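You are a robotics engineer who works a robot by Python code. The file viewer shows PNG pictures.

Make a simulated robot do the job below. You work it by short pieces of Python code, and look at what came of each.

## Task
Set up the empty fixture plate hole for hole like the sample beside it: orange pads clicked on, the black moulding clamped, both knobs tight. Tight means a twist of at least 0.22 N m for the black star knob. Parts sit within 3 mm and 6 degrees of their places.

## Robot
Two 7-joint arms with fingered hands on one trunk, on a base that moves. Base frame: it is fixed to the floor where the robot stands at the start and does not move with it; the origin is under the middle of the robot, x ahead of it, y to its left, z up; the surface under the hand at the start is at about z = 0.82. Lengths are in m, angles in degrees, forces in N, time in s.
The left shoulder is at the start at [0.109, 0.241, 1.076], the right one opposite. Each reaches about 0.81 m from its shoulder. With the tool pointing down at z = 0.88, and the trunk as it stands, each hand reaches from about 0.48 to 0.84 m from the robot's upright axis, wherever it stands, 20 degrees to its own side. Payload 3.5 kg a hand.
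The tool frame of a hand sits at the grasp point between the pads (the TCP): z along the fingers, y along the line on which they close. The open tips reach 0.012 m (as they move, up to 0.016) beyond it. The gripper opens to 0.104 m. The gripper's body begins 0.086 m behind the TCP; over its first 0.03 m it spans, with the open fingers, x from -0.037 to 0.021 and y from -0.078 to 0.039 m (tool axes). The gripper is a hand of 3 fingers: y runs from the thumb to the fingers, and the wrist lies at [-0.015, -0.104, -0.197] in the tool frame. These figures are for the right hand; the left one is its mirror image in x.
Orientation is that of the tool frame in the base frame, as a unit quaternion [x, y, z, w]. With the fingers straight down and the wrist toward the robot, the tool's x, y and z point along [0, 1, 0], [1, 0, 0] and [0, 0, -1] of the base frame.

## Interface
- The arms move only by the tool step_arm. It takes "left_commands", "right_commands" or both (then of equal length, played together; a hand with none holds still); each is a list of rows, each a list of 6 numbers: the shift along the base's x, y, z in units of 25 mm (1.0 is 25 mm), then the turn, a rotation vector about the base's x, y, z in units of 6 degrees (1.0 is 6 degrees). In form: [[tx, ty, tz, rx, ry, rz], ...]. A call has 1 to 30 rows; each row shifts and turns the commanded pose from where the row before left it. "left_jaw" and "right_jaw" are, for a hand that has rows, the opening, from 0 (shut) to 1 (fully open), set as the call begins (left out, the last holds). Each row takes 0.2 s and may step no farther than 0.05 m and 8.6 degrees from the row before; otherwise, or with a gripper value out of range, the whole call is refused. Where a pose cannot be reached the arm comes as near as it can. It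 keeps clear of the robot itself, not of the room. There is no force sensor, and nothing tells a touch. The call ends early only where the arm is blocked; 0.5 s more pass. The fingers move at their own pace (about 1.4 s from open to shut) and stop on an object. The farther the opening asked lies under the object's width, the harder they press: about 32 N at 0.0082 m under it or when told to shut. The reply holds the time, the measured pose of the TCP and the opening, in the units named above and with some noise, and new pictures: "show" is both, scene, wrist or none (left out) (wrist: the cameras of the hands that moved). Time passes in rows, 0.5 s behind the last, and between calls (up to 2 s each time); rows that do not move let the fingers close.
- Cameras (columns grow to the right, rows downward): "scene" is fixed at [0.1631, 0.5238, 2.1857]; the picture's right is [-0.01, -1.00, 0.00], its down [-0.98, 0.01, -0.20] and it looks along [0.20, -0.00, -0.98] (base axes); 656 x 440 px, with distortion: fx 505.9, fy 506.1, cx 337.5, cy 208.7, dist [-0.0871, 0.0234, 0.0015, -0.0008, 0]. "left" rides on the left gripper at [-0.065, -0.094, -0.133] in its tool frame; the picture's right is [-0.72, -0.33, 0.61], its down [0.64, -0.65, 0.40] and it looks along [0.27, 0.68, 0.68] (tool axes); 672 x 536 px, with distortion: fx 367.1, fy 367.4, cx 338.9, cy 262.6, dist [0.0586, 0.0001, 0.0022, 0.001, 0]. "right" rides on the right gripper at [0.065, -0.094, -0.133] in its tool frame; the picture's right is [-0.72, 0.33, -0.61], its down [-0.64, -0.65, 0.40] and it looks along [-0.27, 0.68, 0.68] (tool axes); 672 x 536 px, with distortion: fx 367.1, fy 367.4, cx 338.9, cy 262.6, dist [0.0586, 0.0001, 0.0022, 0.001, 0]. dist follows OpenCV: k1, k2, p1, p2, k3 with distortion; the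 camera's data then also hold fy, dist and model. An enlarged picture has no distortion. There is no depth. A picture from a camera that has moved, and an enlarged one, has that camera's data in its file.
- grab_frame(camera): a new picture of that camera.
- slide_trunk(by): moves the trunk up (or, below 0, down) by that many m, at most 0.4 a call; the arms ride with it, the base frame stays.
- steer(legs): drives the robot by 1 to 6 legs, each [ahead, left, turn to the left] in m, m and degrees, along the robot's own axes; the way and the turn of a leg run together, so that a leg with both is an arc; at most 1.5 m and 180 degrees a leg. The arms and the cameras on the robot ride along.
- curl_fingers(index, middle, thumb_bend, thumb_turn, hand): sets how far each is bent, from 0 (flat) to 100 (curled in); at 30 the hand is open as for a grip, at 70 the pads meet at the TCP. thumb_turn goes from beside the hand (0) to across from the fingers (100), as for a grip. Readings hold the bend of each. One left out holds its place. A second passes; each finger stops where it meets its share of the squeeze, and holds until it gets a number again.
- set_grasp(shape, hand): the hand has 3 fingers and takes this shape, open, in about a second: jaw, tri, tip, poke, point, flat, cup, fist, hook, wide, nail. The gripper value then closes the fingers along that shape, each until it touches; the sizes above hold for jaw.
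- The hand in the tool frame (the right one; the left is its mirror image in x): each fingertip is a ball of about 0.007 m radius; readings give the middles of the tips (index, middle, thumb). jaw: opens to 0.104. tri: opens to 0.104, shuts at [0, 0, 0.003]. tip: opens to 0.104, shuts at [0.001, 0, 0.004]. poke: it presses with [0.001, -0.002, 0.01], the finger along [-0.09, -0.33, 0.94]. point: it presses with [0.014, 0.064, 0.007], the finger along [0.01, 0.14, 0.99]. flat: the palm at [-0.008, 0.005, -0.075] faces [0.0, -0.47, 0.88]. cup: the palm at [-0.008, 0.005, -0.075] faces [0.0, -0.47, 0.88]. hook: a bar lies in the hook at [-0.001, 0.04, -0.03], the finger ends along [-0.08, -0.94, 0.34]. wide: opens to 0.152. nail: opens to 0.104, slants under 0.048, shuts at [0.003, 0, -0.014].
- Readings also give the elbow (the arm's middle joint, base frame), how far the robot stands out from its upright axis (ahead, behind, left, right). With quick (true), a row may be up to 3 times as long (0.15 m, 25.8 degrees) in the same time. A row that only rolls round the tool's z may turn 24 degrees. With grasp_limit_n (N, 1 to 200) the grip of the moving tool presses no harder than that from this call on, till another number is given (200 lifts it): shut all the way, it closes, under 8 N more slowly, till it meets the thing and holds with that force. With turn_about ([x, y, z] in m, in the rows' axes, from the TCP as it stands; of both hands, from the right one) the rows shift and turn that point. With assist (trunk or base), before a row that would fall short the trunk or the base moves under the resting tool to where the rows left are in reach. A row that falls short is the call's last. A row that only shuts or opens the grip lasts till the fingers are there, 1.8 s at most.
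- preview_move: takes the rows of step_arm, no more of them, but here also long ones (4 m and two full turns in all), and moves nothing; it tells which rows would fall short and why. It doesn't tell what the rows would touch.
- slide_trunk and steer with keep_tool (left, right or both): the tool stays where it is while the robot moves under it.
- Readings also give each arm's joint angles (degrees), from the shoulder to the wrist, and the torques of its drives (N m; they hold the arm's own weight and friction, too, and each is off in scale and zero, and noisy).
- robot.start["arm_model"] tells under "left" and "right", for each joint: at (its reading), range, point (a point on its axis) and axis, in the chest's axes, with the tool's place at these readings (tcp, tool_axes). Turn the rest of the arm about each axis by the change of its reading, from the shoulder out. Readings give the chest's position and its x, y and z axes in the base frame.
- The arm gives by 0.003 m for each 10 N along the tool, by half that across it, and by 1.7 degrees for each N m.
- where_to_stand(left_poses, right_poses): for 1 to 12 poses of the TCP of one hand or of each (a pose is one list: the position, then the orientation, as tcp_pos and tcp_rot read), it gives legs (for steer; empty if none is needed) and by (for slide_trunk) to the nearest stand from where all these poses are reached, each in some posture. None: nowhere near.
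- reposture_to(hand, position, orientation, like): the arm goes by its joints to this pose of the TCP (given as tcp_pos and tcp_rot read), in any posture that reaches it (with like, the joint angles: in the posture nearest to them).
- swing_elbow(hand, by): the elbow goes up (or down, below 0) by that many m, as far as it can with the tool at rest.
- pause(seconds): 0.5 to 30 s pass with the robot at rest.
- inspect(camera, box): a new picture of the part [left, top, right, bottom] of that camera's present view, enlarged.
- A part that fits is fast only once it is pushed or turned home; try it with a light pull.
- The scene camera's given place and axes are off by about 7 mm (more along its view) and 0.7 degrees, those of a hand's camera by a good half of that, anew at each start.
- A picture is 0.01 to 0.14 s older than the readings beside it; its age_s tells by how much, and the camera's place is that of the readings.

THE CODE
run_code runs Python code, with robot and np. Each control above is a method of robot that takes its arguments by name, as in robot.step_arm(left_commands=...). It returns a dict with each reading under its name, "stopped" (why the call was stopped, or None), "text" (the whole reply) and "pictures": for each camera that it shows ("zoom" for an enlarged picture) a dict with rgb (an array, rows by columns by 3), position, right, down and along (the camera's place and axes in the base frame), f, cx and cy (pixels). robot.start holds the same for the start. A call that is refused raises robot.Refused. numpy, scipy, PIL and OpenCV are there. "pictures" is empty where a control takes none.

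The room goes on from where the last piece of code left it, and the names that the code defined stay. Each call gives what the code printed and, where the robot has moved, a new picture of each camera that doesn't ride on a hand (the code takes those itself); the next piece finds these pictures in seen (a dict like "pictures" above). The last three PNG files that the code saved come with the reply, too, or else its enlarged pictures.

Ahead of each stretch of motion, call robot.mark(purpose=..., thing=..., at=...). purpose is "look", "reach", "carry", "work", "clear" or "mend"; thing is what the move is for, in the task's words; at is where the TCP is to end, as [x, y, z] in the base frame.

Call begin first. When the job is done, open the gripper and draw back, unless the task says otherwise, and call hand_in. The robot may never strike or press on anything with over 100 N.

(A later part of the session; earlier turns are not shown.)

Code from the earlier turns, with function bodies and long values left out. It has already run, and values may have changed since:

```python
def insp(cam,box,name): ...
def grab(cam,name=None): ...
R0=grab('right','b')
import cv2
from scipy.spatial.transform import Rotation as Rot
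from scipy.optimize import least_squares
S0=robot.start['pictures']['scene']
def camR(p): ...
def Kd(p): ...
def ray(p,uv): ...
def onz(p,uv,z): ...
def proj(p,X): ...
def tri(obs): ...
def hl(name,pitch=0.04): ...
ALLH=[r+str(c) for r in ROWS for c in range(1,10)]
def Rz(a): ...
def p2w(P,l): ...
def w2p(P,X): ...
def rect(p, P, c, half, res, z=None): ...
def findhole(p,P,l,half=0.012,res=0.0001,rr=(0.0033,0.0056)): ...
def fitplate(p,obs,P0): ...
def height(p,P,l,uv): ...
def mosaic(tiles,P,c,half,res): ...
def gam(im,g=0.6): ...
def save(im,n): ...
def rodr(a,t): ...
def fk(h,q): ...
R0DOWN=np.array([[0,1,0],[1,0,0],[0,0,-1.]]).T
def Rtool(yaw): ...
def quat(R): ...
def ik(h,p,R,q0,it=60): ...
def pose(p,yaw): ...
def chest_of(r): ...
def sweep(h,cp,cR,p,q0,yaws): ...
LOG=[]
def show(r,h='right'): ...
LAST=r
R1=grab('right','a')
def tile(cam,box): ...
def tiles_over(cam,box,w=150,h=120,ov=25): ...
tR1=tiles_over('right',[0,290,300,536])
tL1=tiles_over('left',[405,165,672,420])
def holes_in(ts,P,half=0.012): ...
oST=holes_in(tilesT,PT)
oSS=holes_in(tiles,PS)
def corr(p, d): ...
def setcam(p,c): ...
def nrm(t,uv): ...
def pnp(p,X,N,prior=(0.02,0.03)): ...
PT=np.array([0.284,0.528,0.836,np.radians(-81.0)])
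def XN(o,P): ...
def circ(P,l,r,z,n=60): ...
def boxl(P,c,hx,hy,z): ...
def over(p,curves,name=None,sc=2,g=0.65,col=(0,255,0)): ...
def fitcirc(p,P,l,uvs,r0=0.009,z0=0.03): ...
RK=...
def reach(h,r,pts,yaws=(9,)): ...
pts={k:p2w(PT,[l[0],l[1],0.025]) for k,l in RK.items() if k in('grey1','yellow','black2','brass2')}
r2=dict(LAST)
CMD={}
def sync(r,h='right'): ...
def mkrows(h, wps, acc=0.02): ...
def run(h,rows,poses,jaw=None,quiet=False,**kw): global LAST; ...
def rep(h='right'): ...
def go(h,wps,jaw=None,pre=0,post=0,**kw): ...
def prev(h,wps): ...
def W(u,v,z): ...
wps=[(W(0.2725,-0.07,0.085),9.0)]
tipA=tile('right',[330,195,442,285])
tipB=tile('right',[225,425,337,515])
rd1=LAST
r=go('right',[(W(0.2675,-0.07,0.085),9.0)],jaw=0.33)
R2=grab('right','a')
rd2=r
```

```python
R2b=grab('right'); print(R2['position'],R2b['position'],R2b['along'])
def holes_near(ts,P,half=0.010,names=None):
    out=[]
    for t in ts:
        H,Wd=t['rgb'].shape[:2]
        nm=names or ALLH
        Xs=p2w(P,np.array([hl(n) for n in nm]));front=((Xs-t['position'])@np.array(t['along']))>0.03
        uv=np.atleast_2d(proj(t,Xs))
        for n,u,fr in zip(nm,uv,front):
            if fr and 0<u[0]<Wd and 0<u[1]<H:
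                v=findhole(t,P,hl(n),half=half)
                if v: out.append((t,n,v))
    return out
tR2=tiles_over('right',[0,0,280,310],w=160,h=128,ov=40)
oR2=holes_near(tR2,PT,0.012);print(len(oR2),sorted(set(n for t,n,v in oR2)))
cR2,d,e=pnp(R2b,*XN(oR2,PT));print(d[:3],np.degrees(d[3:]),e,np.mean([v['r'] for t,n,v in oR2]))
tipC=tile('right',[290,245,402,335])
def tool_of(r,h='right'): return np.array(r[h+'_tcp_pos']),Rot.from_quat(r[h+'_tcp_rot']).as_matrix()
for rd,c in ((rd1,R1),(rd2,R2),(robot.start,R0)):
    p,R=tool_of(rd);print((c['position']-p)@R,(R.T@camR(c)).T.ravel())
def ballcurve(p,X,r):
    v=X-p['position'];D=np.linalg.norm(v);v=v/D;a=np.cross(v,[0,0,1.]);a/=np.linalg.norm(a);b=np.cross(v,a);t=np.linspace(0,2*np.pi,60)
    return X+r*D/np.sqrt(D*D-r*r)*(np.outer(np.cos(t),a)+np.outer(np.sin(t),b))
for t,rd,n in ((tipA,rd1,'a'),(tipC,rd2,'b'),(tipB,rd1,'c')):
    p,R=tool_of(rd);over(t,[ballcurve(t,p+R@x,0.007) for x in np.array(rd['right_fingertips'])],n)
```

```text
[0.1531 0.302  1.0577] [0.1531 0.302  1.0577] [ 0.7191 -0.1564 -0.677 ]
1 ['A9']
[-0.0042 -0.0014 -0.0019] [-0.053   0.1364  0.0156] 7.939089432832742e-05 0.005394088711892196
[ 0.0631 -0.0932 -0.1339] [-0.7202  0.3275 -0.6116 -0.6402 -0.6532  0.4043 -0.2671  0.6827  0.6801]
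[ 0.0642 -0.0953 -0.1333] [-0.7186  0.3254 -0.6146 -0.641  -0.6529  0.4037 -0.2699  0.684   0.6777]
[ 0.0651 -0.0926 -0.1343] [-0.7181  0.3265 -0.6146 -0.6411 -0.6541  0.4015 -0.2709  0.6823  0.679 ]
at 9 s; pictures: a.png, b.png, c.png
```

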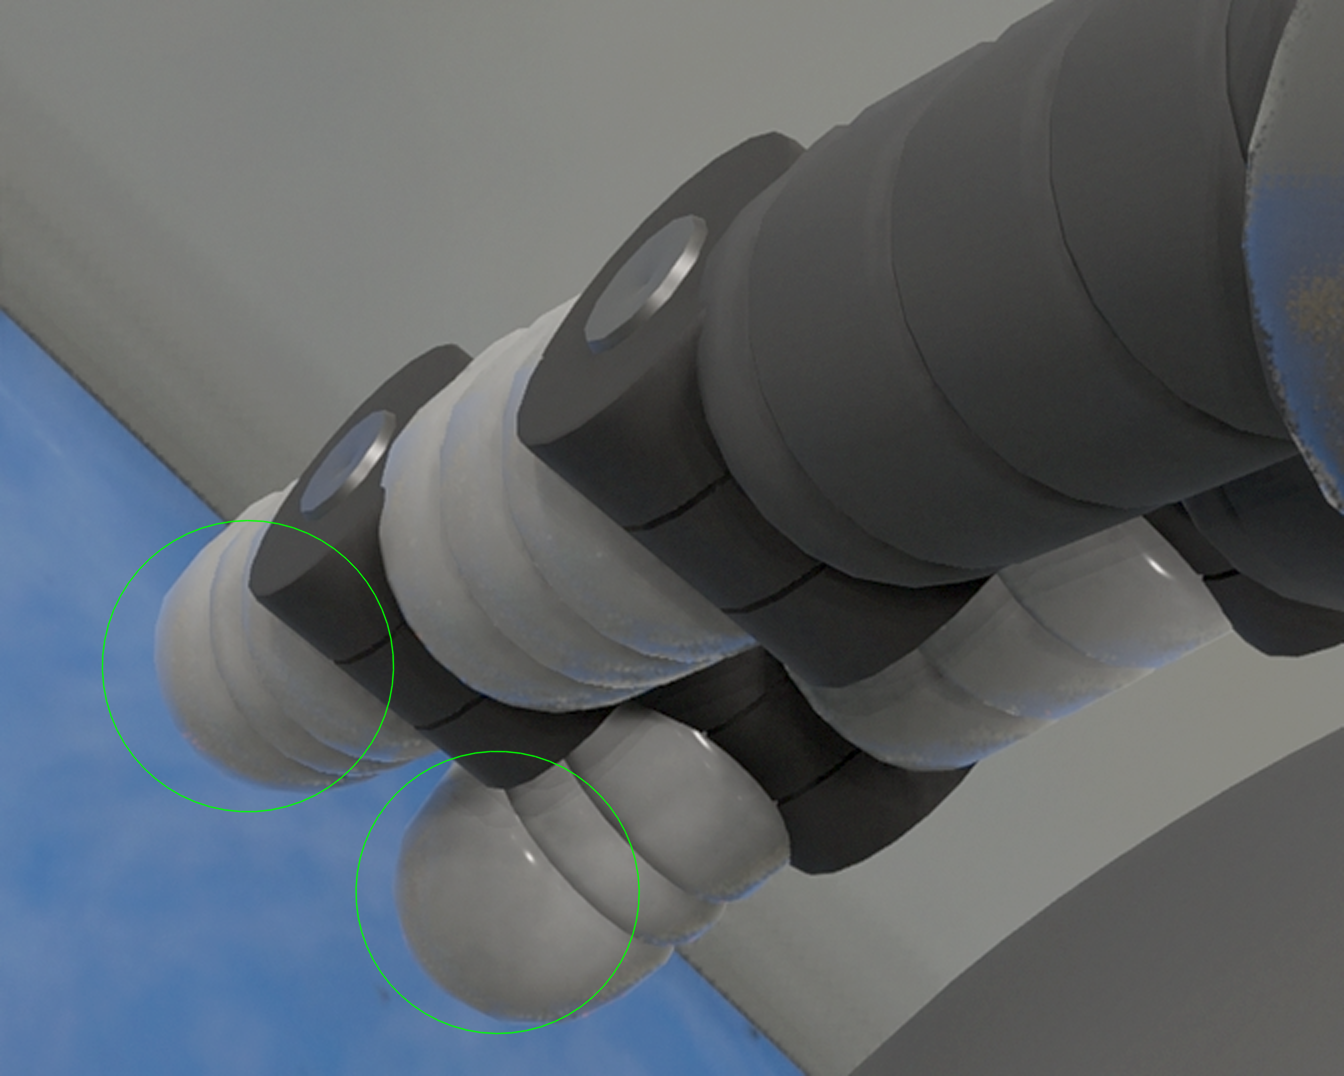

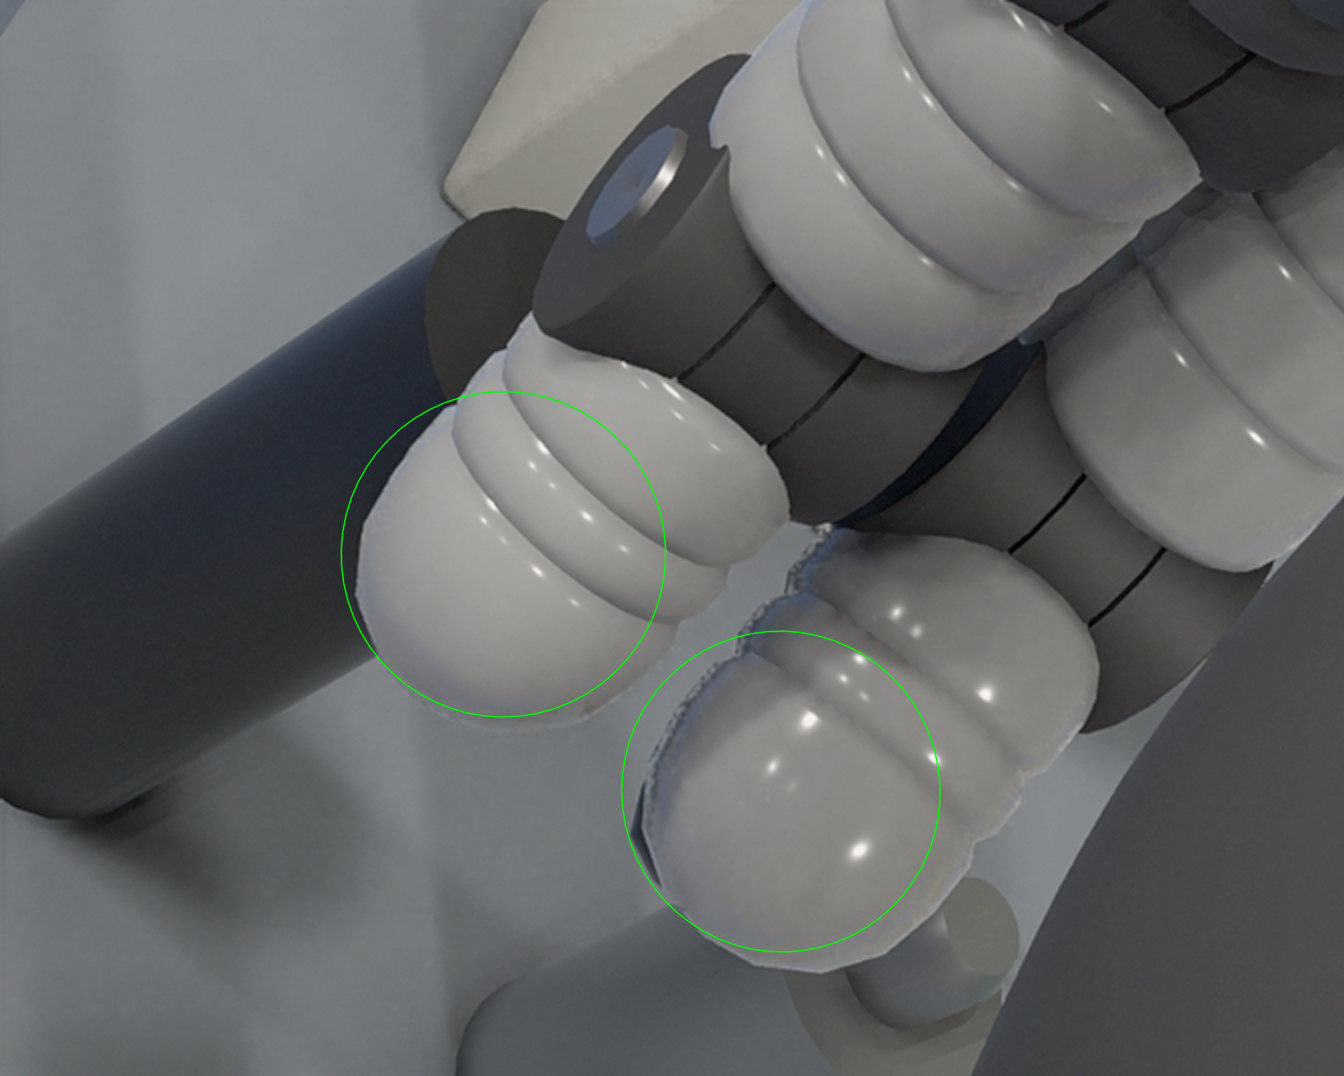

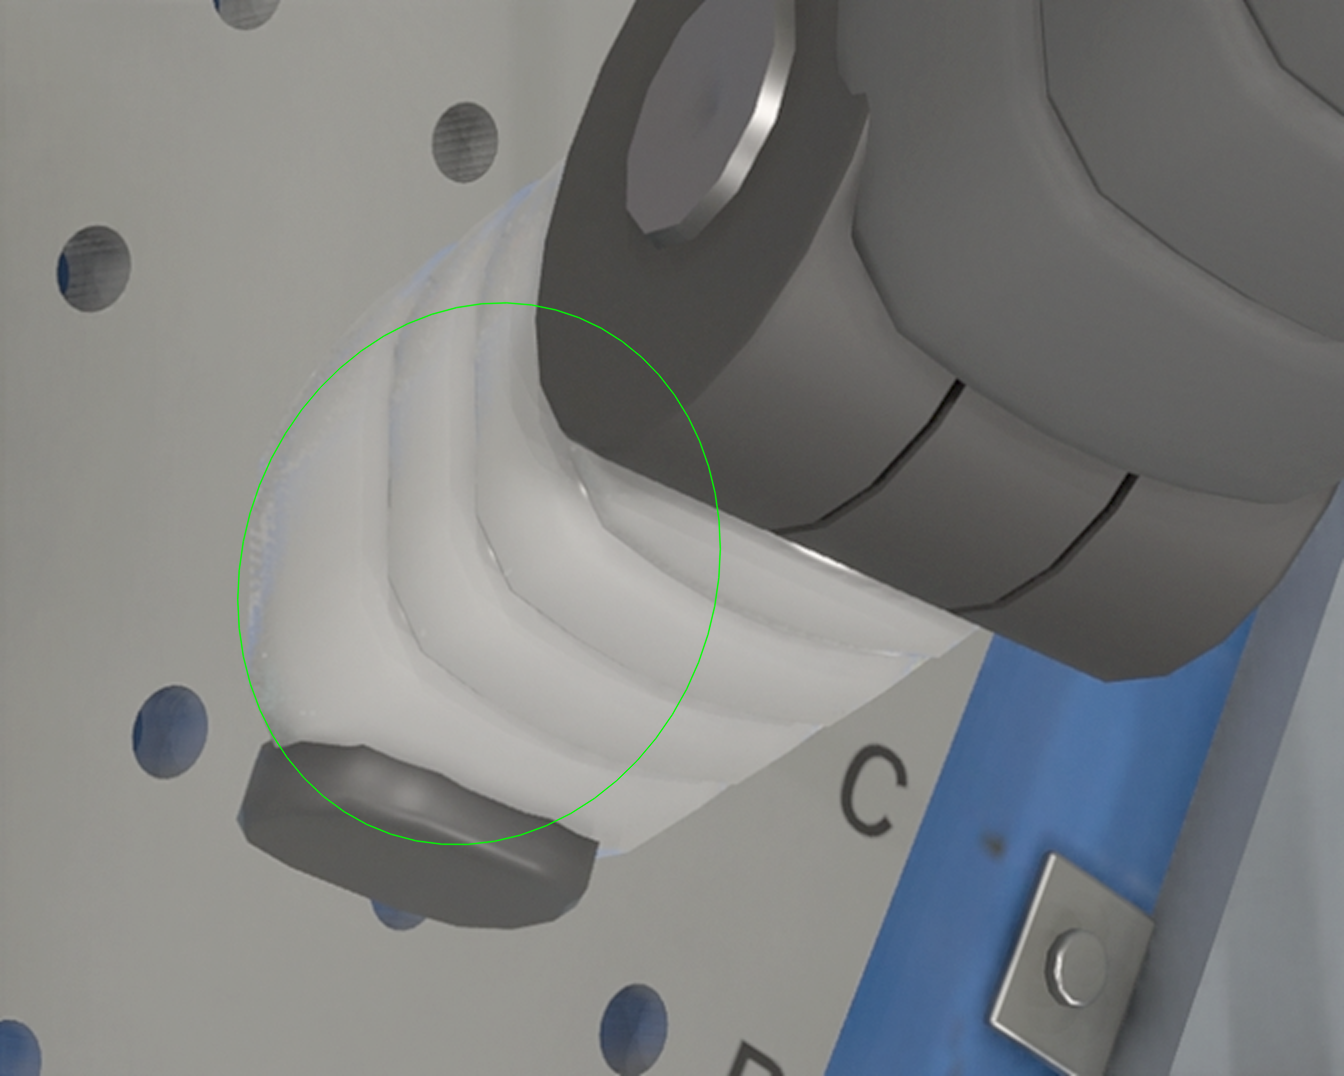

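```python
im=mosaic(tR2,PT,[0.12,0,0],(0.08,0.11),0.0002);save(im,'a')
print(len(tR2),[ (t['f'],t['cx'],t['cy']) for t in tR2])
```

```text
8 [(1582.5, 1404.9, 1092.9), (1578.4, 919.2, 1102.1), (1571.4, 1403.4, 845.5), (1565.5, 917.5, 850.5), (1572.5, 1407.9, 595.6), (1554.7, 915.0, 594.9), (1565.5, 1404.9, 339.3), (1547.0, 912.6, 338.5)]
at 9 s; pictures: a.png
```

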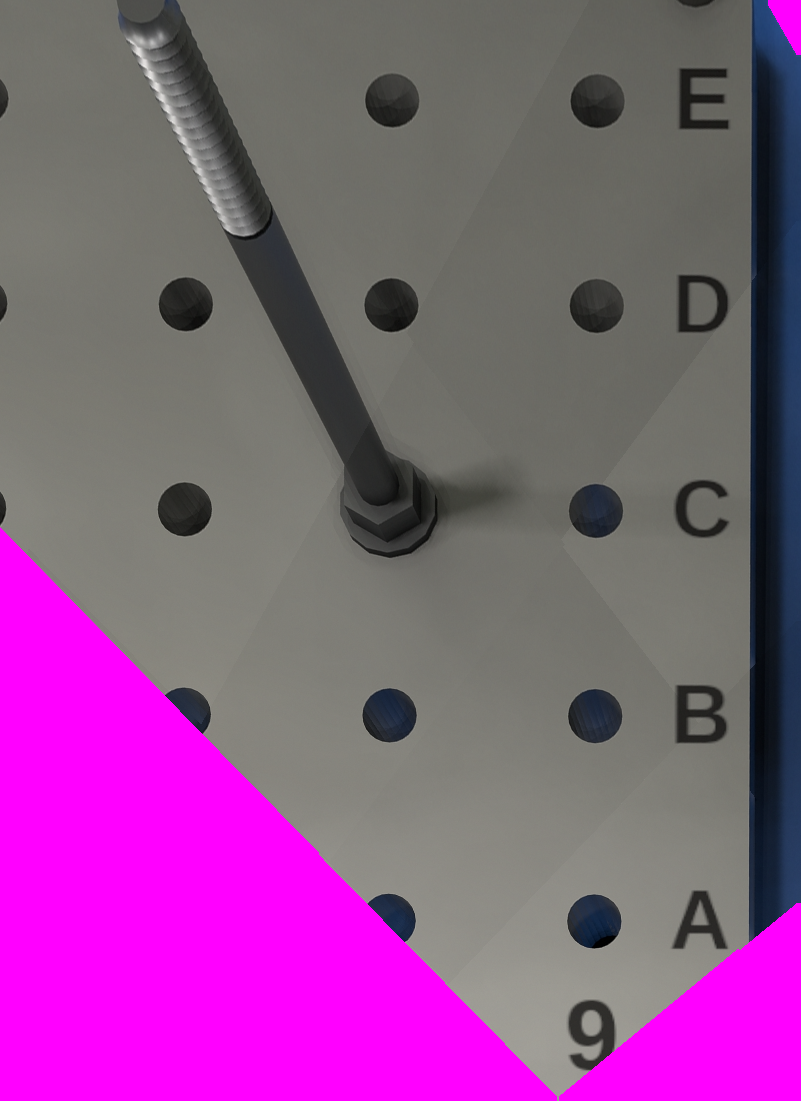

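```python
from scipy.ndimage import map_coordinates, gaussian_filter1d
RH=0.0053
def findhole(p,P,l,half=0.010,res=0.0001,r0=RH,ch=0):
    im,U,V=rect(p,P,l,half,res)
    bad=((im[...,0]>240)&(im[...,1]<15)&(im[...,2]>240))
    g=cv2.GaussianBlur(im[...,ch].astype(np.float32),(0,0),1.0)
    n=int((r0+0.0012)/res);yy,xx=np.mgrid[-n:n+1,-n:n+1];rr=np.hypot(xx,yy)*res
    a=((rr>r0+0.0001)&(rr<r0+0.0011)).astype(np.float32);b=((rr<r0-0.0001)&(rr>r0-0.0014)).astype(np.float32)
    lg=np.log(g+15);s=cv2.matchTemplate(lg,a/a.sum()-b/b.sum(),cv2.TM_CCORR)
    iy,ix=np.unravel_index(s.argmax(),s.shape)
    if s.max()<0.12: return None
    cx,cy=ix+n,iy+n
    if bad[max(0,cy-n):cy+n+1,max(0,cx-n):cx+n+1][rr<r0+0.0009].any(): return None
    ang=np.linspace(0,2*np.pi,72,endpoint=False);rs=np.arange(r0-0.0009,r0+0.0009,res/4)/res
    prof=map_coordinates(g,[cy+np.outer(np.sin(ang),rs),cx+np.outer(np.cos(ang),rs)],order=1,mode='nearest')
    gr=gaussian_filter1d(prof,4,axis=1,order=1);k=gr.argmax(1);re=rs[k];st=gr.max(1)*4
    x=cx+re*np.cos(ang);y=cy+re*np.sin(ang)
    f=lambda c:np.hypot(x-c[0],y-c[1])-c[2]
    o=least_squares(f,[cx,cy,r0/res],loss='cauchy',f_scale=0.7);c=o.x;inl=(np.abs(o.fun)<1.5)&(st>0.7)
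    if inl.mean()<0.8: return None
    u=U[0,0]+c[0]*res;v=V[0,0]-c[1]*res
    return dict(uv=proj(p,p2w(P,[u,v,l[2]])),r=c[2]*res,e=np.std(o.fun[inl])*res,off=np.array([u,v])-l[:2])
PT[2]=0.840;PS=np.r_[p2w(PT,[-0.42,0,0]),PT[3]]
def locate(ts,P=None,half=0.012,names=None,quiet=False):
    P=PT if P is None else P
    o=holes_near(ts,P,half,names);c,d,e=pnp(ts[0],*XN(o,P))
    o=holes_near([setcam(t,c) for t in ts],P,0.008,names);c,d,e=pnp(ts[0],*XN(o,P))
    if not quiet: print(len(set(n for t,n,v in o)),'holes d',np.round(d[:3]*1000,2),np.round(np.degrees(d[3:]),3),'e mm',round(e,3),'r',np.round(np.mean([v['r'] for t,n,v in o])*1000,3))
    return c,o
cR2,oR2=locate(tR2);cR1,oR1=locate(tR1);cL1,oL1=locate(tL1,PS)
X,N=XN(oST,PT);X2,N2=XN(oSS,PS);cS,d,e=pnp(S0,X+X2,N+N2);print('scene',d[:3],np.degrees(d[3:]),e)
for rd,c,h in ((rd1,cR1,'right'),(rd2,cR2,'right'),(rd1,cL1,'left')):
    p,R=tool_of(rd,h);print((c['position']-p)@R,(R.T@camR(c)).T.ravel())
```

```text
12 holes d [-3.65 -0.74 -2.37] [-0.013 -0.158  0.193] e mm 0.011 r 5.239
35 holes d [-3.34  0.   -1.9 ] [-0.022 -0.216  0.186] e mm 0.027 r 5.218
17 holes d [ 3.3   3.01 -1.58] [-0.039 -0.1   -0.154] e mm 0.034 r 5.106
scene [-0.0026 -0.0063  0.0095] [ 0.2151 -0.0103  0.0068] 0.04442151762196686
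[ 0.0636 -0.0965 -0.132 ] [-0.7186  0.3275 -0.6135 -0.6428 -0.6496  0.406  -0.2656  0.6861  0.6773]
[ 0.0641 -0.099  -0.1309] [-0.7171  0.3262 -0.616  -0.6434 -0.6496  0.405  -0.268   0.6867  0.6757]
[-0.0634 -0.0902 -0.1315] [-0.7186 -0.3278  0.6133  0.6424 -0.6508  0.4047  0.2665  0.6848  0.6783]
at 9 s; pictures: none, as the robot has not moved
```

```python
MN_t=np.array([0.0645,-0.094,-0.1335]);MN_R=camR(dict(right=[-0.7190,0.3265,-0.6136],down=[-0.6408,-0.6534,0.4032],along=[-0.2693,0.6830,0.6789]))
def tool_from_cam(c,h='right'):
    R=camR(c)@MN_R.T;return np.array(c['position'])-R@MN_t,R
def meanR(Rs): return Rot.from_matrix(np.array(Rs)).mean().as_matrix()
def tool_avg(rd,c):
    p1,R1_=tool_of(rd);p2,R2_=tool_from_cam(c);return (p1+p2)/2,meanR([R1_,R2_])
tv=[tool_avg(rd1,R1),tool_avg(rd2,R2)]
MR=meanR([R.T@camR(c) for (p,R),c in zip(tv,(cR1,cR2))])
balls=[(tipA,(296,650),(0.0062,0.0576,0.0031)),(tipA,(538,880),(-0.0112,0.0592,0.0044)),(tipC,(519,571),(0.0061,0.0238,0.0037)),(tipC,(799,813),(-0.0108,0.0235,0.0035)),(tipB,(484,575),(-0.0003,-0.0592,0.002))]
def fb(t):
    o=[]
    for tl,uv,X in balls:
        n=nrm(tl,(np.array(uv)+0.5)/2-0.5);c=(np.array(X)-t)@MR;o+=list((c[:2]/c[2]-n)*c[2]/0.0006)
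    return np.r_[o,(t-MN_t)/0.003]
s=least_squares(fb,MN_t,x_scale=0.001);print(s.x,s.fun*0.6)
for (p,R),c in zip(tv,(cR1,cR2)): print('plate shift',(p+R@s.x-c['position'])*1000)
```

```text
[ 0.0631 -0.0928 -0.1298] [-0.4417  0.198  -0.356  -0.1442 -0.1556 -0.1968 -0.0158  0.0069  0.9328  0.2008 -0.2754  0.2379  0.7431]
plate shift [ 4.2101 -0.5232 -2.0068]
plate shift [ 5.676  -0.1806 -1.2216]
at 9 s; pictures: none, as the robot has not moved
```

```python
MT=s.x.copy()
tA=tile('left',[255,205,367,295]);tB=tile('left',[350,435,462,525])
pL,RL=tool_of(rd1,'left')
for t,n in ((tA,'a'),(tB,'b')):
    t2=setcam(t,cL1)
    for dx,col in((0.0049,(0,255,0)),):
        over(t2,[ballcurve(t2,pL+RL@x-np.array([dx,-0.00035,-0.0016]),0.007) for x in np.array(rd1['left_fingertips'])],n)
```

```text
at 9 s; pictures: a.png, b.png
```

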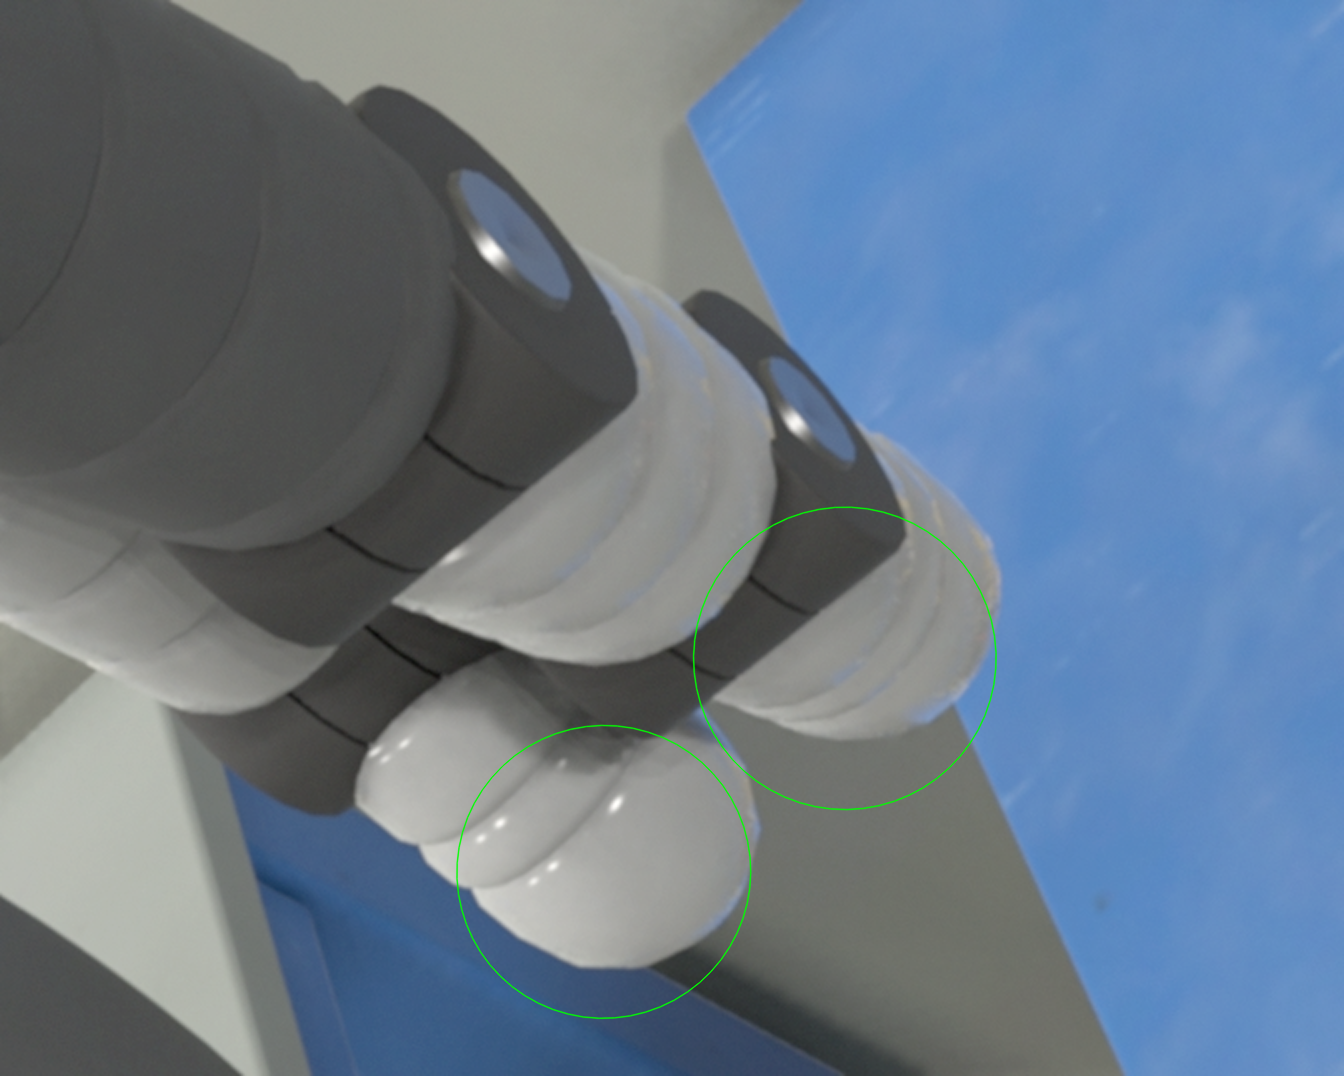

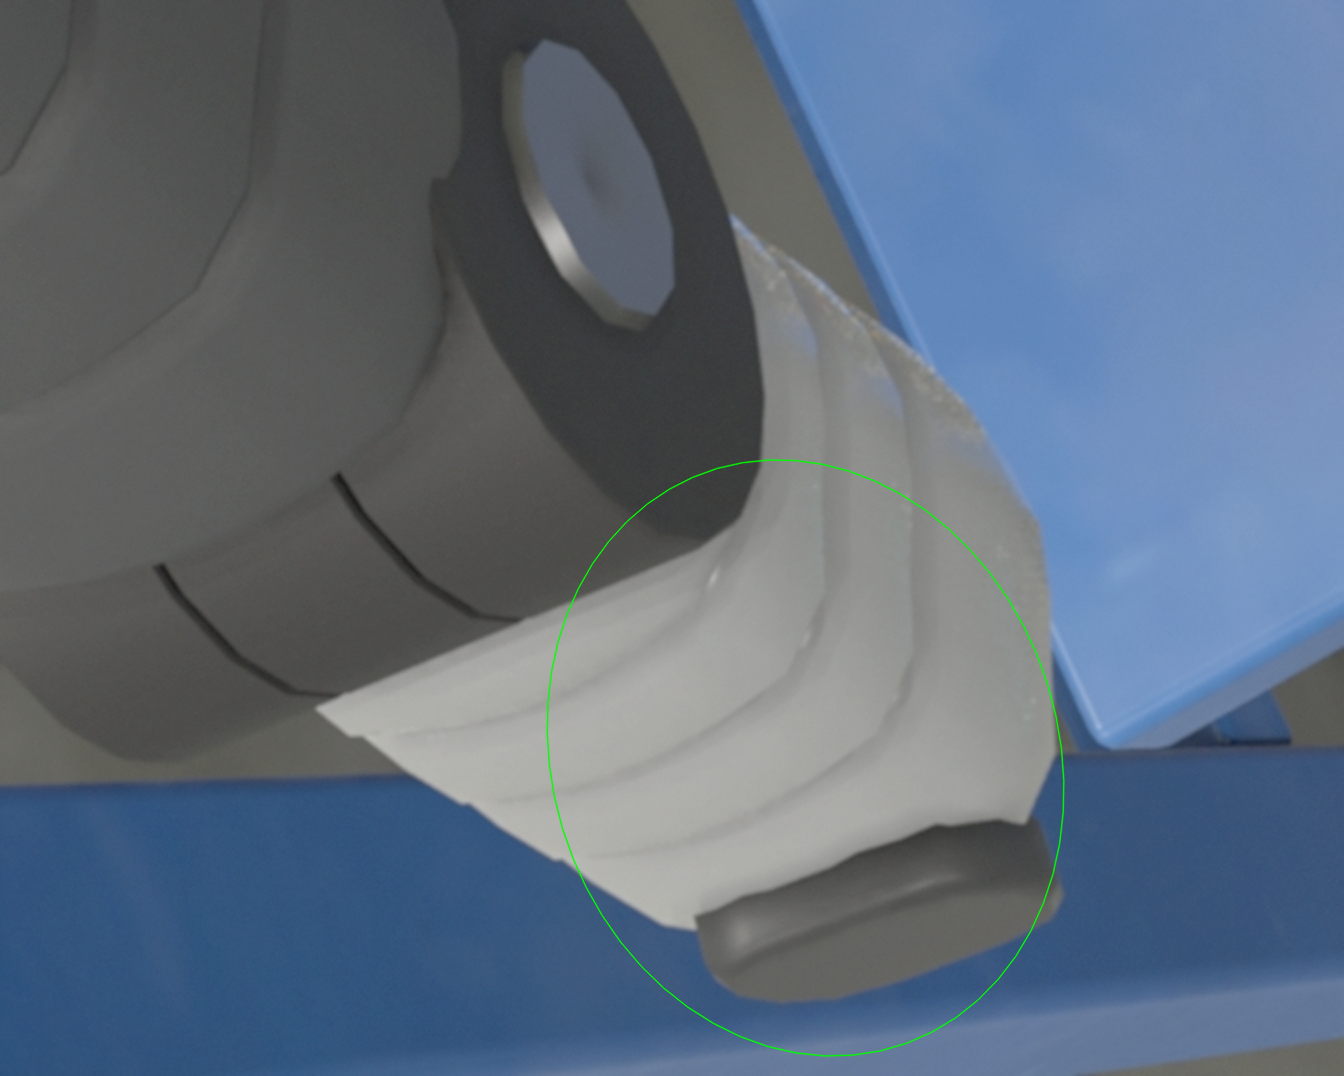

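```python
dP=np.array([0.004,-0.0003,-0.001]);PT[:3]+=dP;PS=np.r_[p2w(PT,[-0.42,0,0]),PT[3]]
for c in (cR1,cR2,cL1,cS): c['position']=c['position']+dP
MT=np.mean([(c['position']-p)@R for (p,R),c in zip(tv,(cR1,cR2))],0);print(PT,MT)
def vtool(c): R=camR(c)@MR.T;return np.array(c['position'])-R@MT,R
def cam_from_tool(t,p,R):
    q=dict(t);q['position']=p+R@MT;q['right'],q['down'],q['along']=(R@MR).T;return q
def calib(t): return cam_from_tool(t,*tool_from_cam(t))
def ypr(R): return np.round(Rot.from_matrix(R@R0DOWN.T).as_euler('ZYX',degrees=True),2)
def plate_tiles(names=None,maxd=0.33,cam='right',nmax=8):
    # enlarged tiles that cover the holes now in view
    f=calib(grab(cam));X=p2w(PT,np.array([hl(n) for n in ALLH]));uv=proj(f,X)
    ok=((X-f['position'])@f['along']>0.03)&(uv[:,0]>12)&(uv[:,0]<660)&(uv[:,1]>12)&(uv[:,1]<524)&(np.linalg.norm(X-f['position'],axis=1)<maxd)
    ok&=~((uv[:,0]>340)&(uv[:,1]>170)&(uv[:,1]<430))
    uv=uv[ok];out=[]
    while len(uv) and len(out)<nmax:
        best=None
        for x in range(0,672-200+1,8):
            for y in range(0,536-160+1,8):
                m=(uv[:,0]>x+18*(x>0))&(uv[:,0]<x+200-18*(x<470))&(uv[:,1]>y+18*(y>0))&(uv[:,1]<y+160-18*(y<370))
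                if best is None or m.sum()>best[0].sum(): best=(m,x,y)
        if best[0].sum()==0:break
        out.append(calib(tile(cam,[best[1],best[2],best[1]+200,best[2]+160])));uv=uv[~best[0]]
    return out
VL=[]
def look(resync=False,maxd=0.33):
    global CAM
    ts=plate_tiles(maxd=maxd);CAM,o=locate(ts,half=0.010)
    p,R=vtool(CAM);print('visual tcp(plate) mm',np.round(w2p(PT,p)*1000,2),'ypr',ypr(R),'vis-cmd(plate) mm',np.round((p-CMD['right'][0])@Rz(PT[3])*1000,2))
    VL.append((CAM,ts[0],{k:v for k,v in LAST.items() if k!='pictures'},CMD['right'][0].copy(),CMD['right'][1].copy()))
    if resync: CMD['right']=[p,R]
    return CAM
look(True)
r=go('right',[(W(0.2675,-0.0705,0.024),9.0,0.025)])
look()
def ztile(X,w=130,cam=None):
    f=grab('right');c=setcam(f,cam) if cam is not None else calib(f);u=proj(c,X);h=w*0.8
    x=np.clip(u[0]-w/2,0,672-w);y=np.clip(u[1]-h/2,0,536-h)
    return setcam(tile('right',[x,y,x+w,y+h]),c)
t=ztile(W(0.27,-0.07,0.02),cam=CAM);p,R=vtool(CAM)
over(t,[circ(PT,RK['grey1'],0.009,0),circ(PT,RK['grey1'],0.009,0.03),circ(PT,RK['grey1'],0.004,0.03),circ(PT,RK['grey1'],0.003,0.038)]+[ballcurve(t,p+R@x,0.007) for x in np.array(r['right_fingertips'])],'a');
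```

```text
[ 0.288   0.5277  0.839  -1.4137] [ 0.0633 -0.0937 -0.1304]
9 holes d [-0.16  0.24 -0.33] [-0.049  0.018 -0.022] e mm 0.005 r 5.23
visual tcp(plate) mm [265.85 -74.17  85.13] ypr [ 9.14 -0.15 -0.01] vis-cmd(plate) mm [-0.72 -0.27  3.13]
t 10.6 tcp(plate) mm [266.9 -70.   23.7] read-cmd mm [ 0.4  0.6 -0.3] deg [ 0.15  0.17 -0.08] w 0.0347
   tips [[0.0061, 0.0238, 0.0037], [-0.0105, 0.0233, 0.0031], [0.0004, -0.0247, 0.0033]] q [75.1, 72.1, -98.7, 110.2, 36.2, -43.3, 65.5] tq [7.99, 2.88, 5.66, 0.73, -0.21, 0.21, -0.09] chestz 1.2323
8 holes d [-0.61 -0.46  0.46] [-0.118  0.005  0.046] e mm 0.004 r 5.235
visual tcp(plate) mm [267.96 -70.59  23.34] ypr [9.06 0.19 0.09] vis-cmd(plate) mm [ 0.46 -0.09 -0.66]
at 11 s; pictures: scene, a.png
```

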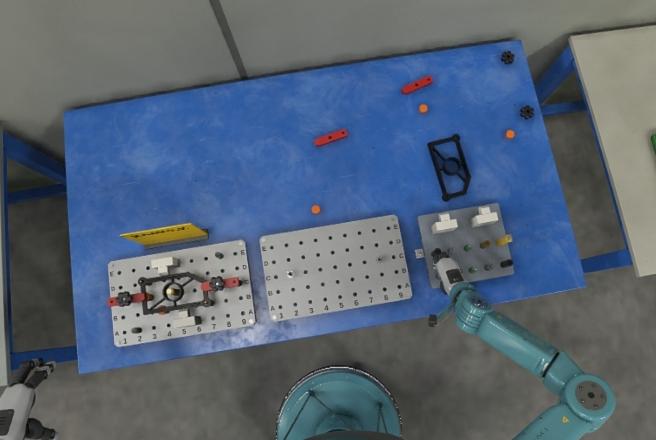

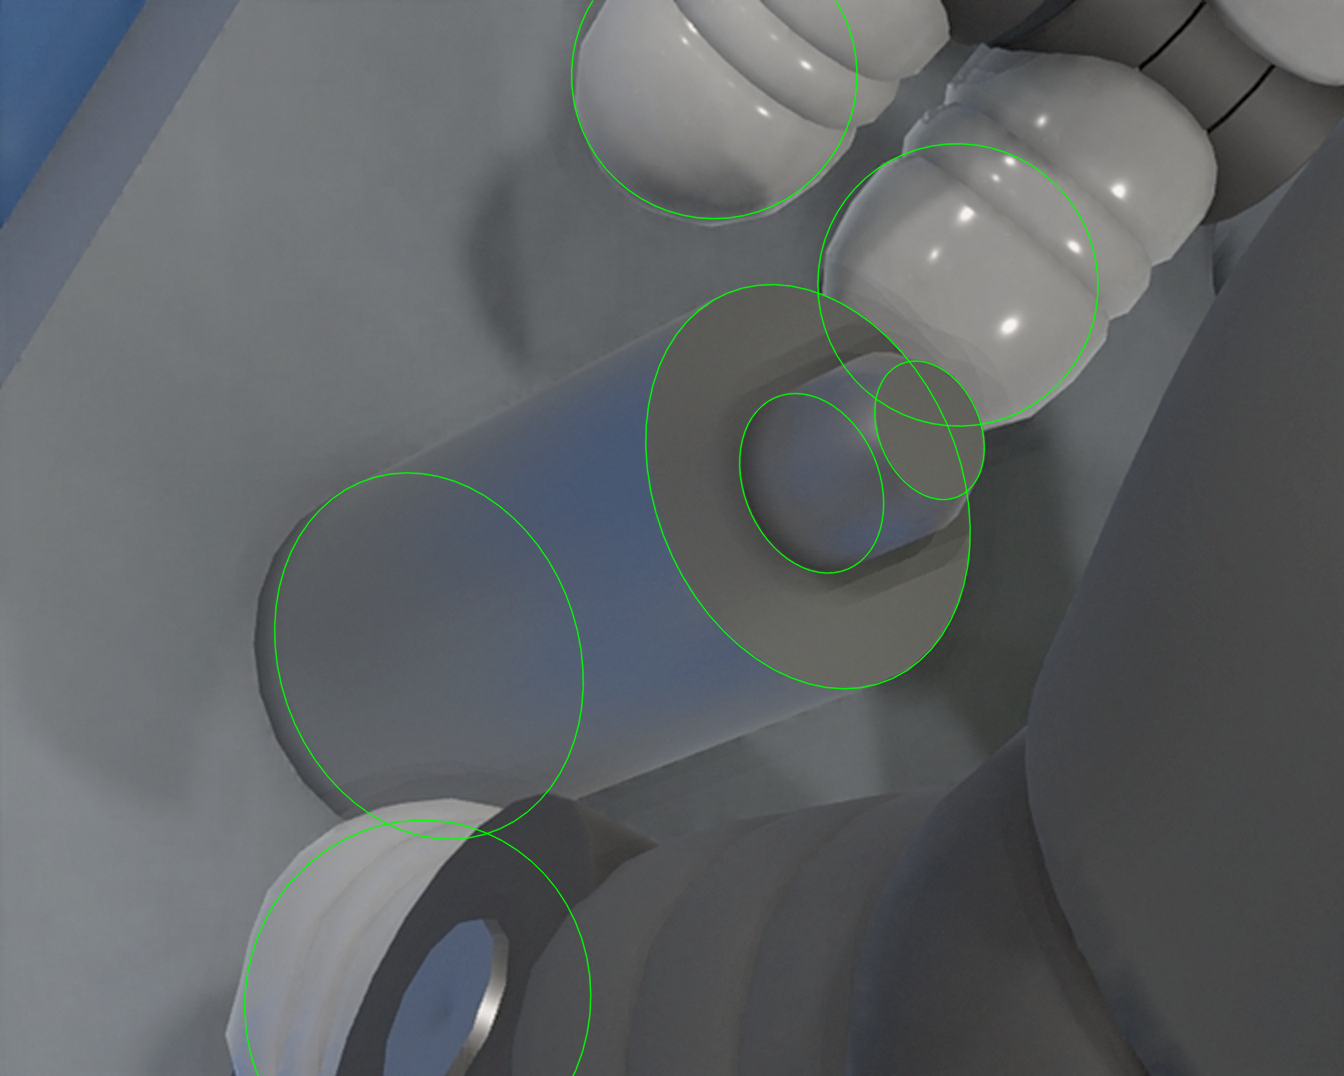

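```python
def hold(h,jaw,n=1,**kw):
    return run(h,[[0.]*6]*n,[tuple(CMD[h])]*n,jaw,**kw)
r=hold('right',0.0)
look()
t=ztile(W(0.27,-0.07,0.02),cam=CAM);p,R=vtool(CAM)
over(t,[circ(PT,RK['grey1'],0.009,-0.002),circ(PT,RK['grey1'],0.009,0.03),circ(PT,RK['grey1'],0.004,0.03),circ(PT,RK['grey1'],0.003,0.038)]+[ballcurve(t,p+R@x,0.007) for x in np.array(r['right_fingertips'])],'a');print(r['right_bend'])
```

```text
t 12.1 tcp(plate) mm [266.9 -69.8  23.7] read-cmd mm [ 0.6  0.7 -0.3] deg [0.06 0.25 0.08] w 0.0104
   tips [[0.006, 0.0099, 0.0045], [-0.0107, 0.0095, 0.0039], [0.0013, -0.0151, 0.0032]] q [75.1, 72.1, -98.7, 110.2, 36.4, -43.3, 65.3] tq [7.62, 3.52, 5.43, 0.74, -0.28, 0.32, -0.02] chestz 1.2322
8 holes d [-0.49 -0.44  0.65] [-0.115  0.04   0.048] e mm 0.004 r 5.235
visual tcp(plate) mm [267.85 -70.4   23.33] ypr [9.1  0.32 0.09] vis-cmd(plate) mm [ 0.35  0.1  -0.67]
[68.0, 67.0, 64.0, 100.0]
at 12 s; pictures: scene, a.png
```

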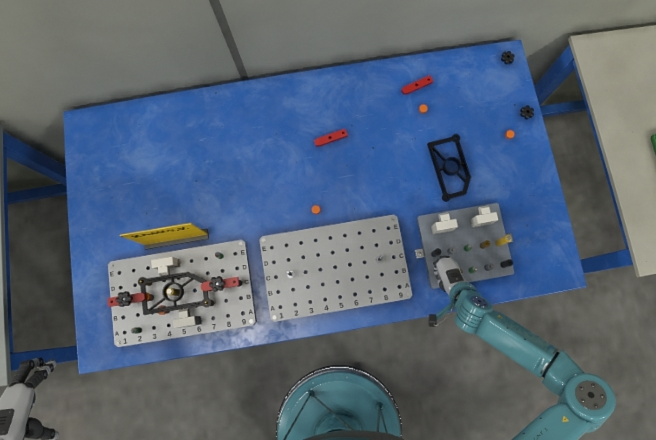

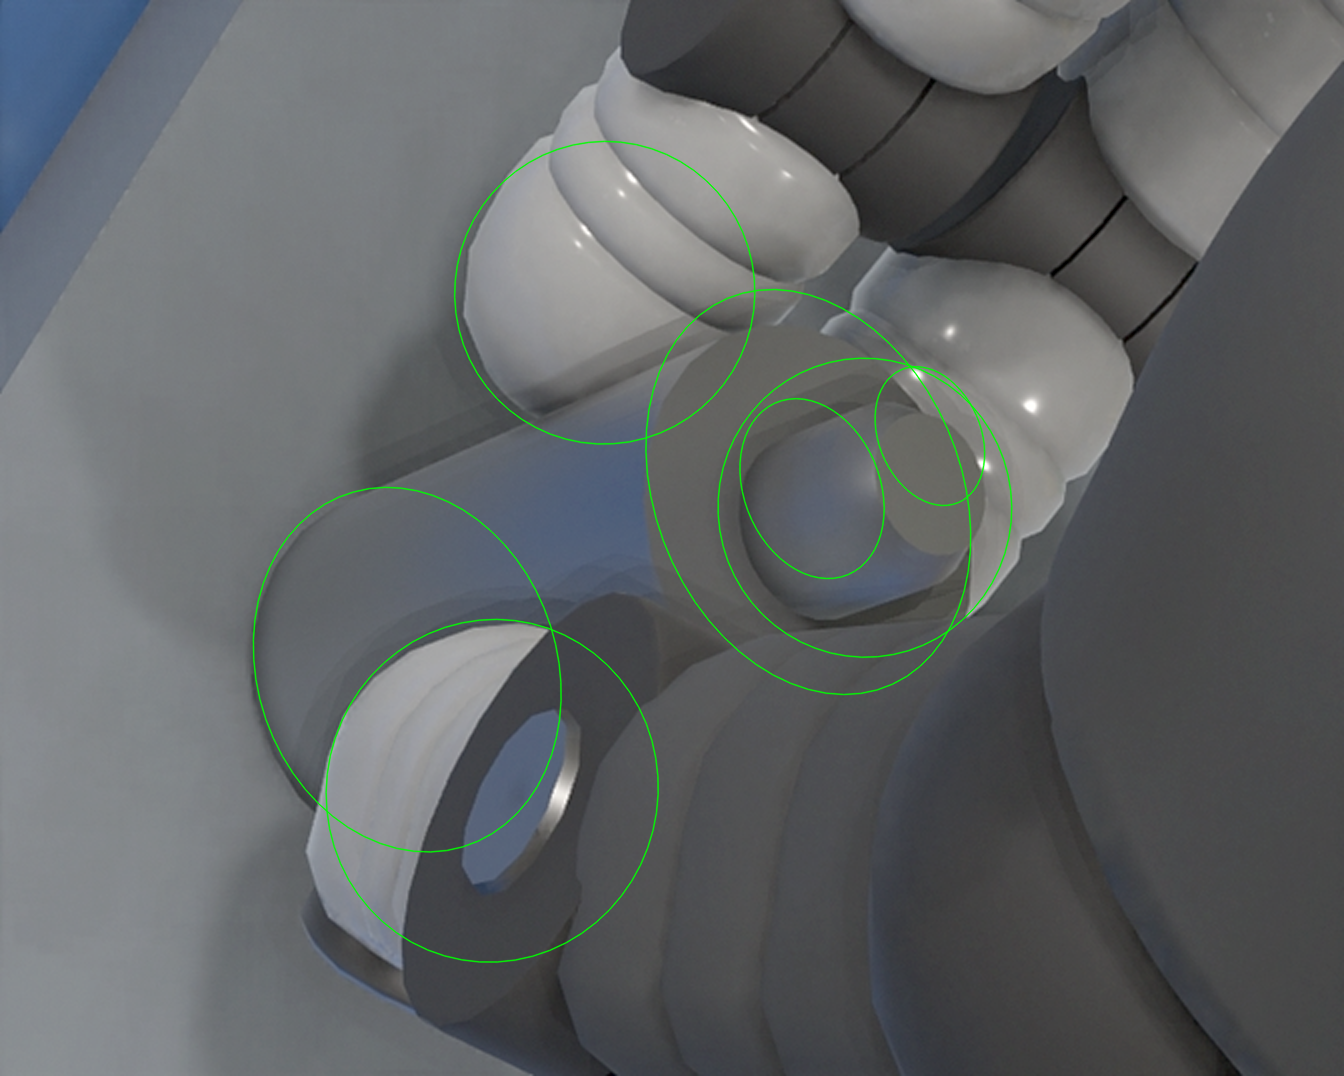

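```python
tg=t
THUMB=np.array([nrm(tg,(np.array(u)+0.5)/2-0.5) for u in [(295,930),(298,850),(338,705),(415,642),(500,614),(548,620),(610,582),(662,597),(770,627),(968,607),(1037,585),(1092,440),(1344,90),(2500,500),(2500,2000),(500,1500)]])
from matplotlib.path import Path as MPath
```

```text
Traceback (most recent call last):
  File "code27", line 4, in <module>
    from matplotlib.path import Path as MPath
ModuleNotFoundError: No module named 'matplotlib'
at 12 s; pictures: none, as the robot has not moved
```

```python
def inpoly(poly,N): 
    c=(poly*1000).astype(np.float32).reshape(-1,1,2);return np.array([cv2.pointPolygonTest(c,(float(a*1000),float(b*1000)),False)>0 for a,b in N])
def frame(x,R0=None):
    # x: origin (plate frame) + rotvec (plate axes)
    return p2w(PT,x[:3]),Rz(PT[3])@Rot.from_rotvec(np.r_[x[3:5],0]).as_matrix()@Rz(x[5] if len(x)>5 else 0)
def rev_points(prof,camloc,skip=()):
    # edge points (with tangents) of a body of revolution, in its own frame, visible from camloc
    P=[];T=[];prof=np.array(prof,float)
    for i,(r,z) in enumerate(prof):
        if r<1e-4 or i in skip: continue
        a=np.linspace(0,2*np.pi,max(16,int(r*2*np.pi/0.0008)),endpoint=False)
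        P.append(np.c_[r*np.cos(a),r*np.sin(a),np.full(len(a),z)]);T.append(np.c_[-np.sin(a),np.cos(a),0*a])
    az=np.arctan2(camloc[1],camloc[0]);D=np.hypot(*camloc[:2])
    for (r0,z0),(r1,z1) in zip(prof[:-1],prof[1:]):
        if abs(r0-r1)<1e-6 and z1-z0>0.002:
            zs=np.arange(z0+0.0005,z1,0.0008)
            for sg in(1,-1):
                a=az+sg*np.arccos(r0/D);P.append(np.c_[np.full(len(zs),r0*np.cos(a)),np.full(len(zs),r0*np.sin(a)),zs]);T.append(np.tile([0,0,1.],(len(zs),1)))
    P=np.vstack(P);T=np.vstack(T);d=camloc-P;d/=np.linalg.norm(d,axis=1,keepdims=True)
    S=P[:,None]+d[:,None]*np.arange(0.0005,0.05,0.0004)[None,:,None]
    zz=prof[:,1]+np.arange(len(prof))*1e-9
    ins=np.hypot(S[...,0],S[...,1])<np.interp(S[...,2],zz,prof[:,0],left=0,right=0)-0.00008
    v=~ins.any(1);return P[v],T[v]
def handmask(t,X,tips,thumb=True):
    c=(X-t['position'])@camR(t);N=c[:,:2]/c[:,2:];m=inpoly(THUMB,N) if thumb is True else (inpoly(thumb,N) if thumb is not None else np.zeros(len(X),bool))
    if tips is not None:
        tp=(np.array(tips[2])-MT)@MR;u=c/np.linalg.norm(c,axis=1,keepdims=True)
        m|=(np.linalg.norm(np.cross(u,tp),axis=1)<0.0082)
    return m
def edgefit(ts,ptsfun,x0,sig,ranges=(2.0,1.2,0.6,0.4,0.3),mask=None,name=None,g=0.6,ming=0.8):
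    ts=ts if isinstance(ts,list) else [ts];x=np.array(x0,float);x0=np.array(x0,float);sig=np.array(sig,float)
    ims=[cv2.GaussianBlur(255*(t['rgb'].astype(np.float32)/255)**g,(0,0),1.0) for t in ts]
    for rg in ranges:
        data=[]
        for t,im in zip(ts,ims):
            o,R=frame(x);P,T=ptsfun((t['position']-o)@R);X=o+P@R.T
            uv=proj(t,X);H,Wd=im.shape[:2];k=(uv[:,0]>3)&(uv[:,0]<Wd-4)&(uv[:,1]>3)&(uv[:,1]<H-4)
            if mask is not None:k&=~mask(t,X)
            P,T,X,uv=P[k],T[k],X[k],uv[k]
            if len(P)<2: continue
            tn=proj(t,X+T@R.T*1e-4)-uv;tn/=np.linalg.norm(tn,axis=1,keepdims=True);nn=np.c_[-tn[:,1],tn[:,0]]
            ppm=t['f']/np.mean((X-t['position'])@t['along'])/1000;ss=np.arange(-rg*ppm-3,rg*ppm+3,0.25)
            prof=0
            for off in(-2,0,2):
                xs=uv[:,0,None]+nn[:,0,None]*ss+tn[:,0,None]*off;ys=uv[:,1,None]+nn[:,1,None]*ss+tn[:,1,None]*off
                prof=prof+np.stack([map_coordinates(im[...,c],[ys,xs],order=1,mode='nearest') for c in range(3)],-1)/3
            gr=np.sqrt((gaussian_filter1d(prof,2,axis=1,order=1)**2).mean(-1))*4
            pk=np.zeros_like(gr);pk[:,1:-1]=gr[:,1:-1]*((gr[:,1:-1]>=gr[:,:-2])&(gr[:,1:-1]>=gr[:,2:]))
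            j=(np.sqrt(pk)*np.exp(-0.5*(ss/(rg*ppm))**2)).argmax(1);st=pk[np.arange(len(j)),j];ok=st>ming
            data.append((t,P[ok],(uv+nn*ss[j,None])[ok],nn[ok],ppm,np.sqrt(np.clip(st[ok]/3,0,1))))
        def f(y):
            o,R=frame(y);return np.concatenate([w*((proj(t,o+P@R.T)-e)*n).sum(1)/ppm for t,P,e,n,ppm,w in data])
        fs=max(0.06,rg/5)
        def F(y):
            r=f(y)/fs;return np.r_[np.sign(r)*np.sqrt(np.log1p(r*r))*fs/0.15,(y-x0)/sig]
        s=least_squares(F,x,x_scale=sig);x=s.x
    r=f(x);sd=np.sqrt(np.diag(np.linalg.inv(s.jac.T@s.jac)))
    if name:
        outs=[]
        for t,P,e,n,ppm,w in data:
            sc=2 if len(ts)==1 else 1
            im=over(t,[],sc=sc,g=g);o,R=frame(x);Pa,_=ptsfun((t['position']-o)@R)
            for u in proj(t,o+Pa@R.T): cv2.circle(im,tuple(int(v) for v in np.round(((u+0.5)*sc-0.5)*16)),20 if sc==2 else 14,(0,255,0),-1,cv2.LINE_AA,4)
            outs.append(im)
        H=max(o.shape[0] for o in outs);save(np.hstack([np.pad(o,((0,H-o.shape[0]),(0,0),(0,0))) for o in outs]),name)
    print('fit mm',np.round(x[:3]*1000,2),'tilt deg',np.round(np.degrees(x[3:]),2),'inl',round(np.mean(np.abs(r)<0.15),2),len(r),'sd',np.round(sd[:3]*1000,2),np.round(np.degrees(sd[3:]),2))
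    return x
PROF=dict(grey=[(0,0),(0.009,0),(0.009,0.032),(0.004,0.032),(0.004,0.0385),(0.003,0.040),(0,0.040)])
def postpts(kind,skip=()): return lambda c: rev_points(PROF[kind],c,skip)
tips=LAST['right_fingertips']
x=edgefit(tg,postpts('grey',(4,)),[0.27,-0.0703,-0.002,0.04,0.02],[0.002,0.002,0.0005,0.1,0.1],mask=lambda t,X:handmask(t,X,tips),name='a')
```

```text
fit mm [270.14 -70.44  -1.98] tilt deg [2.16 1.06] inl 0.96 151 sd [0.11 0.19 0.27] [0.15 0.12]
at 12 s; pictures: a.png
```

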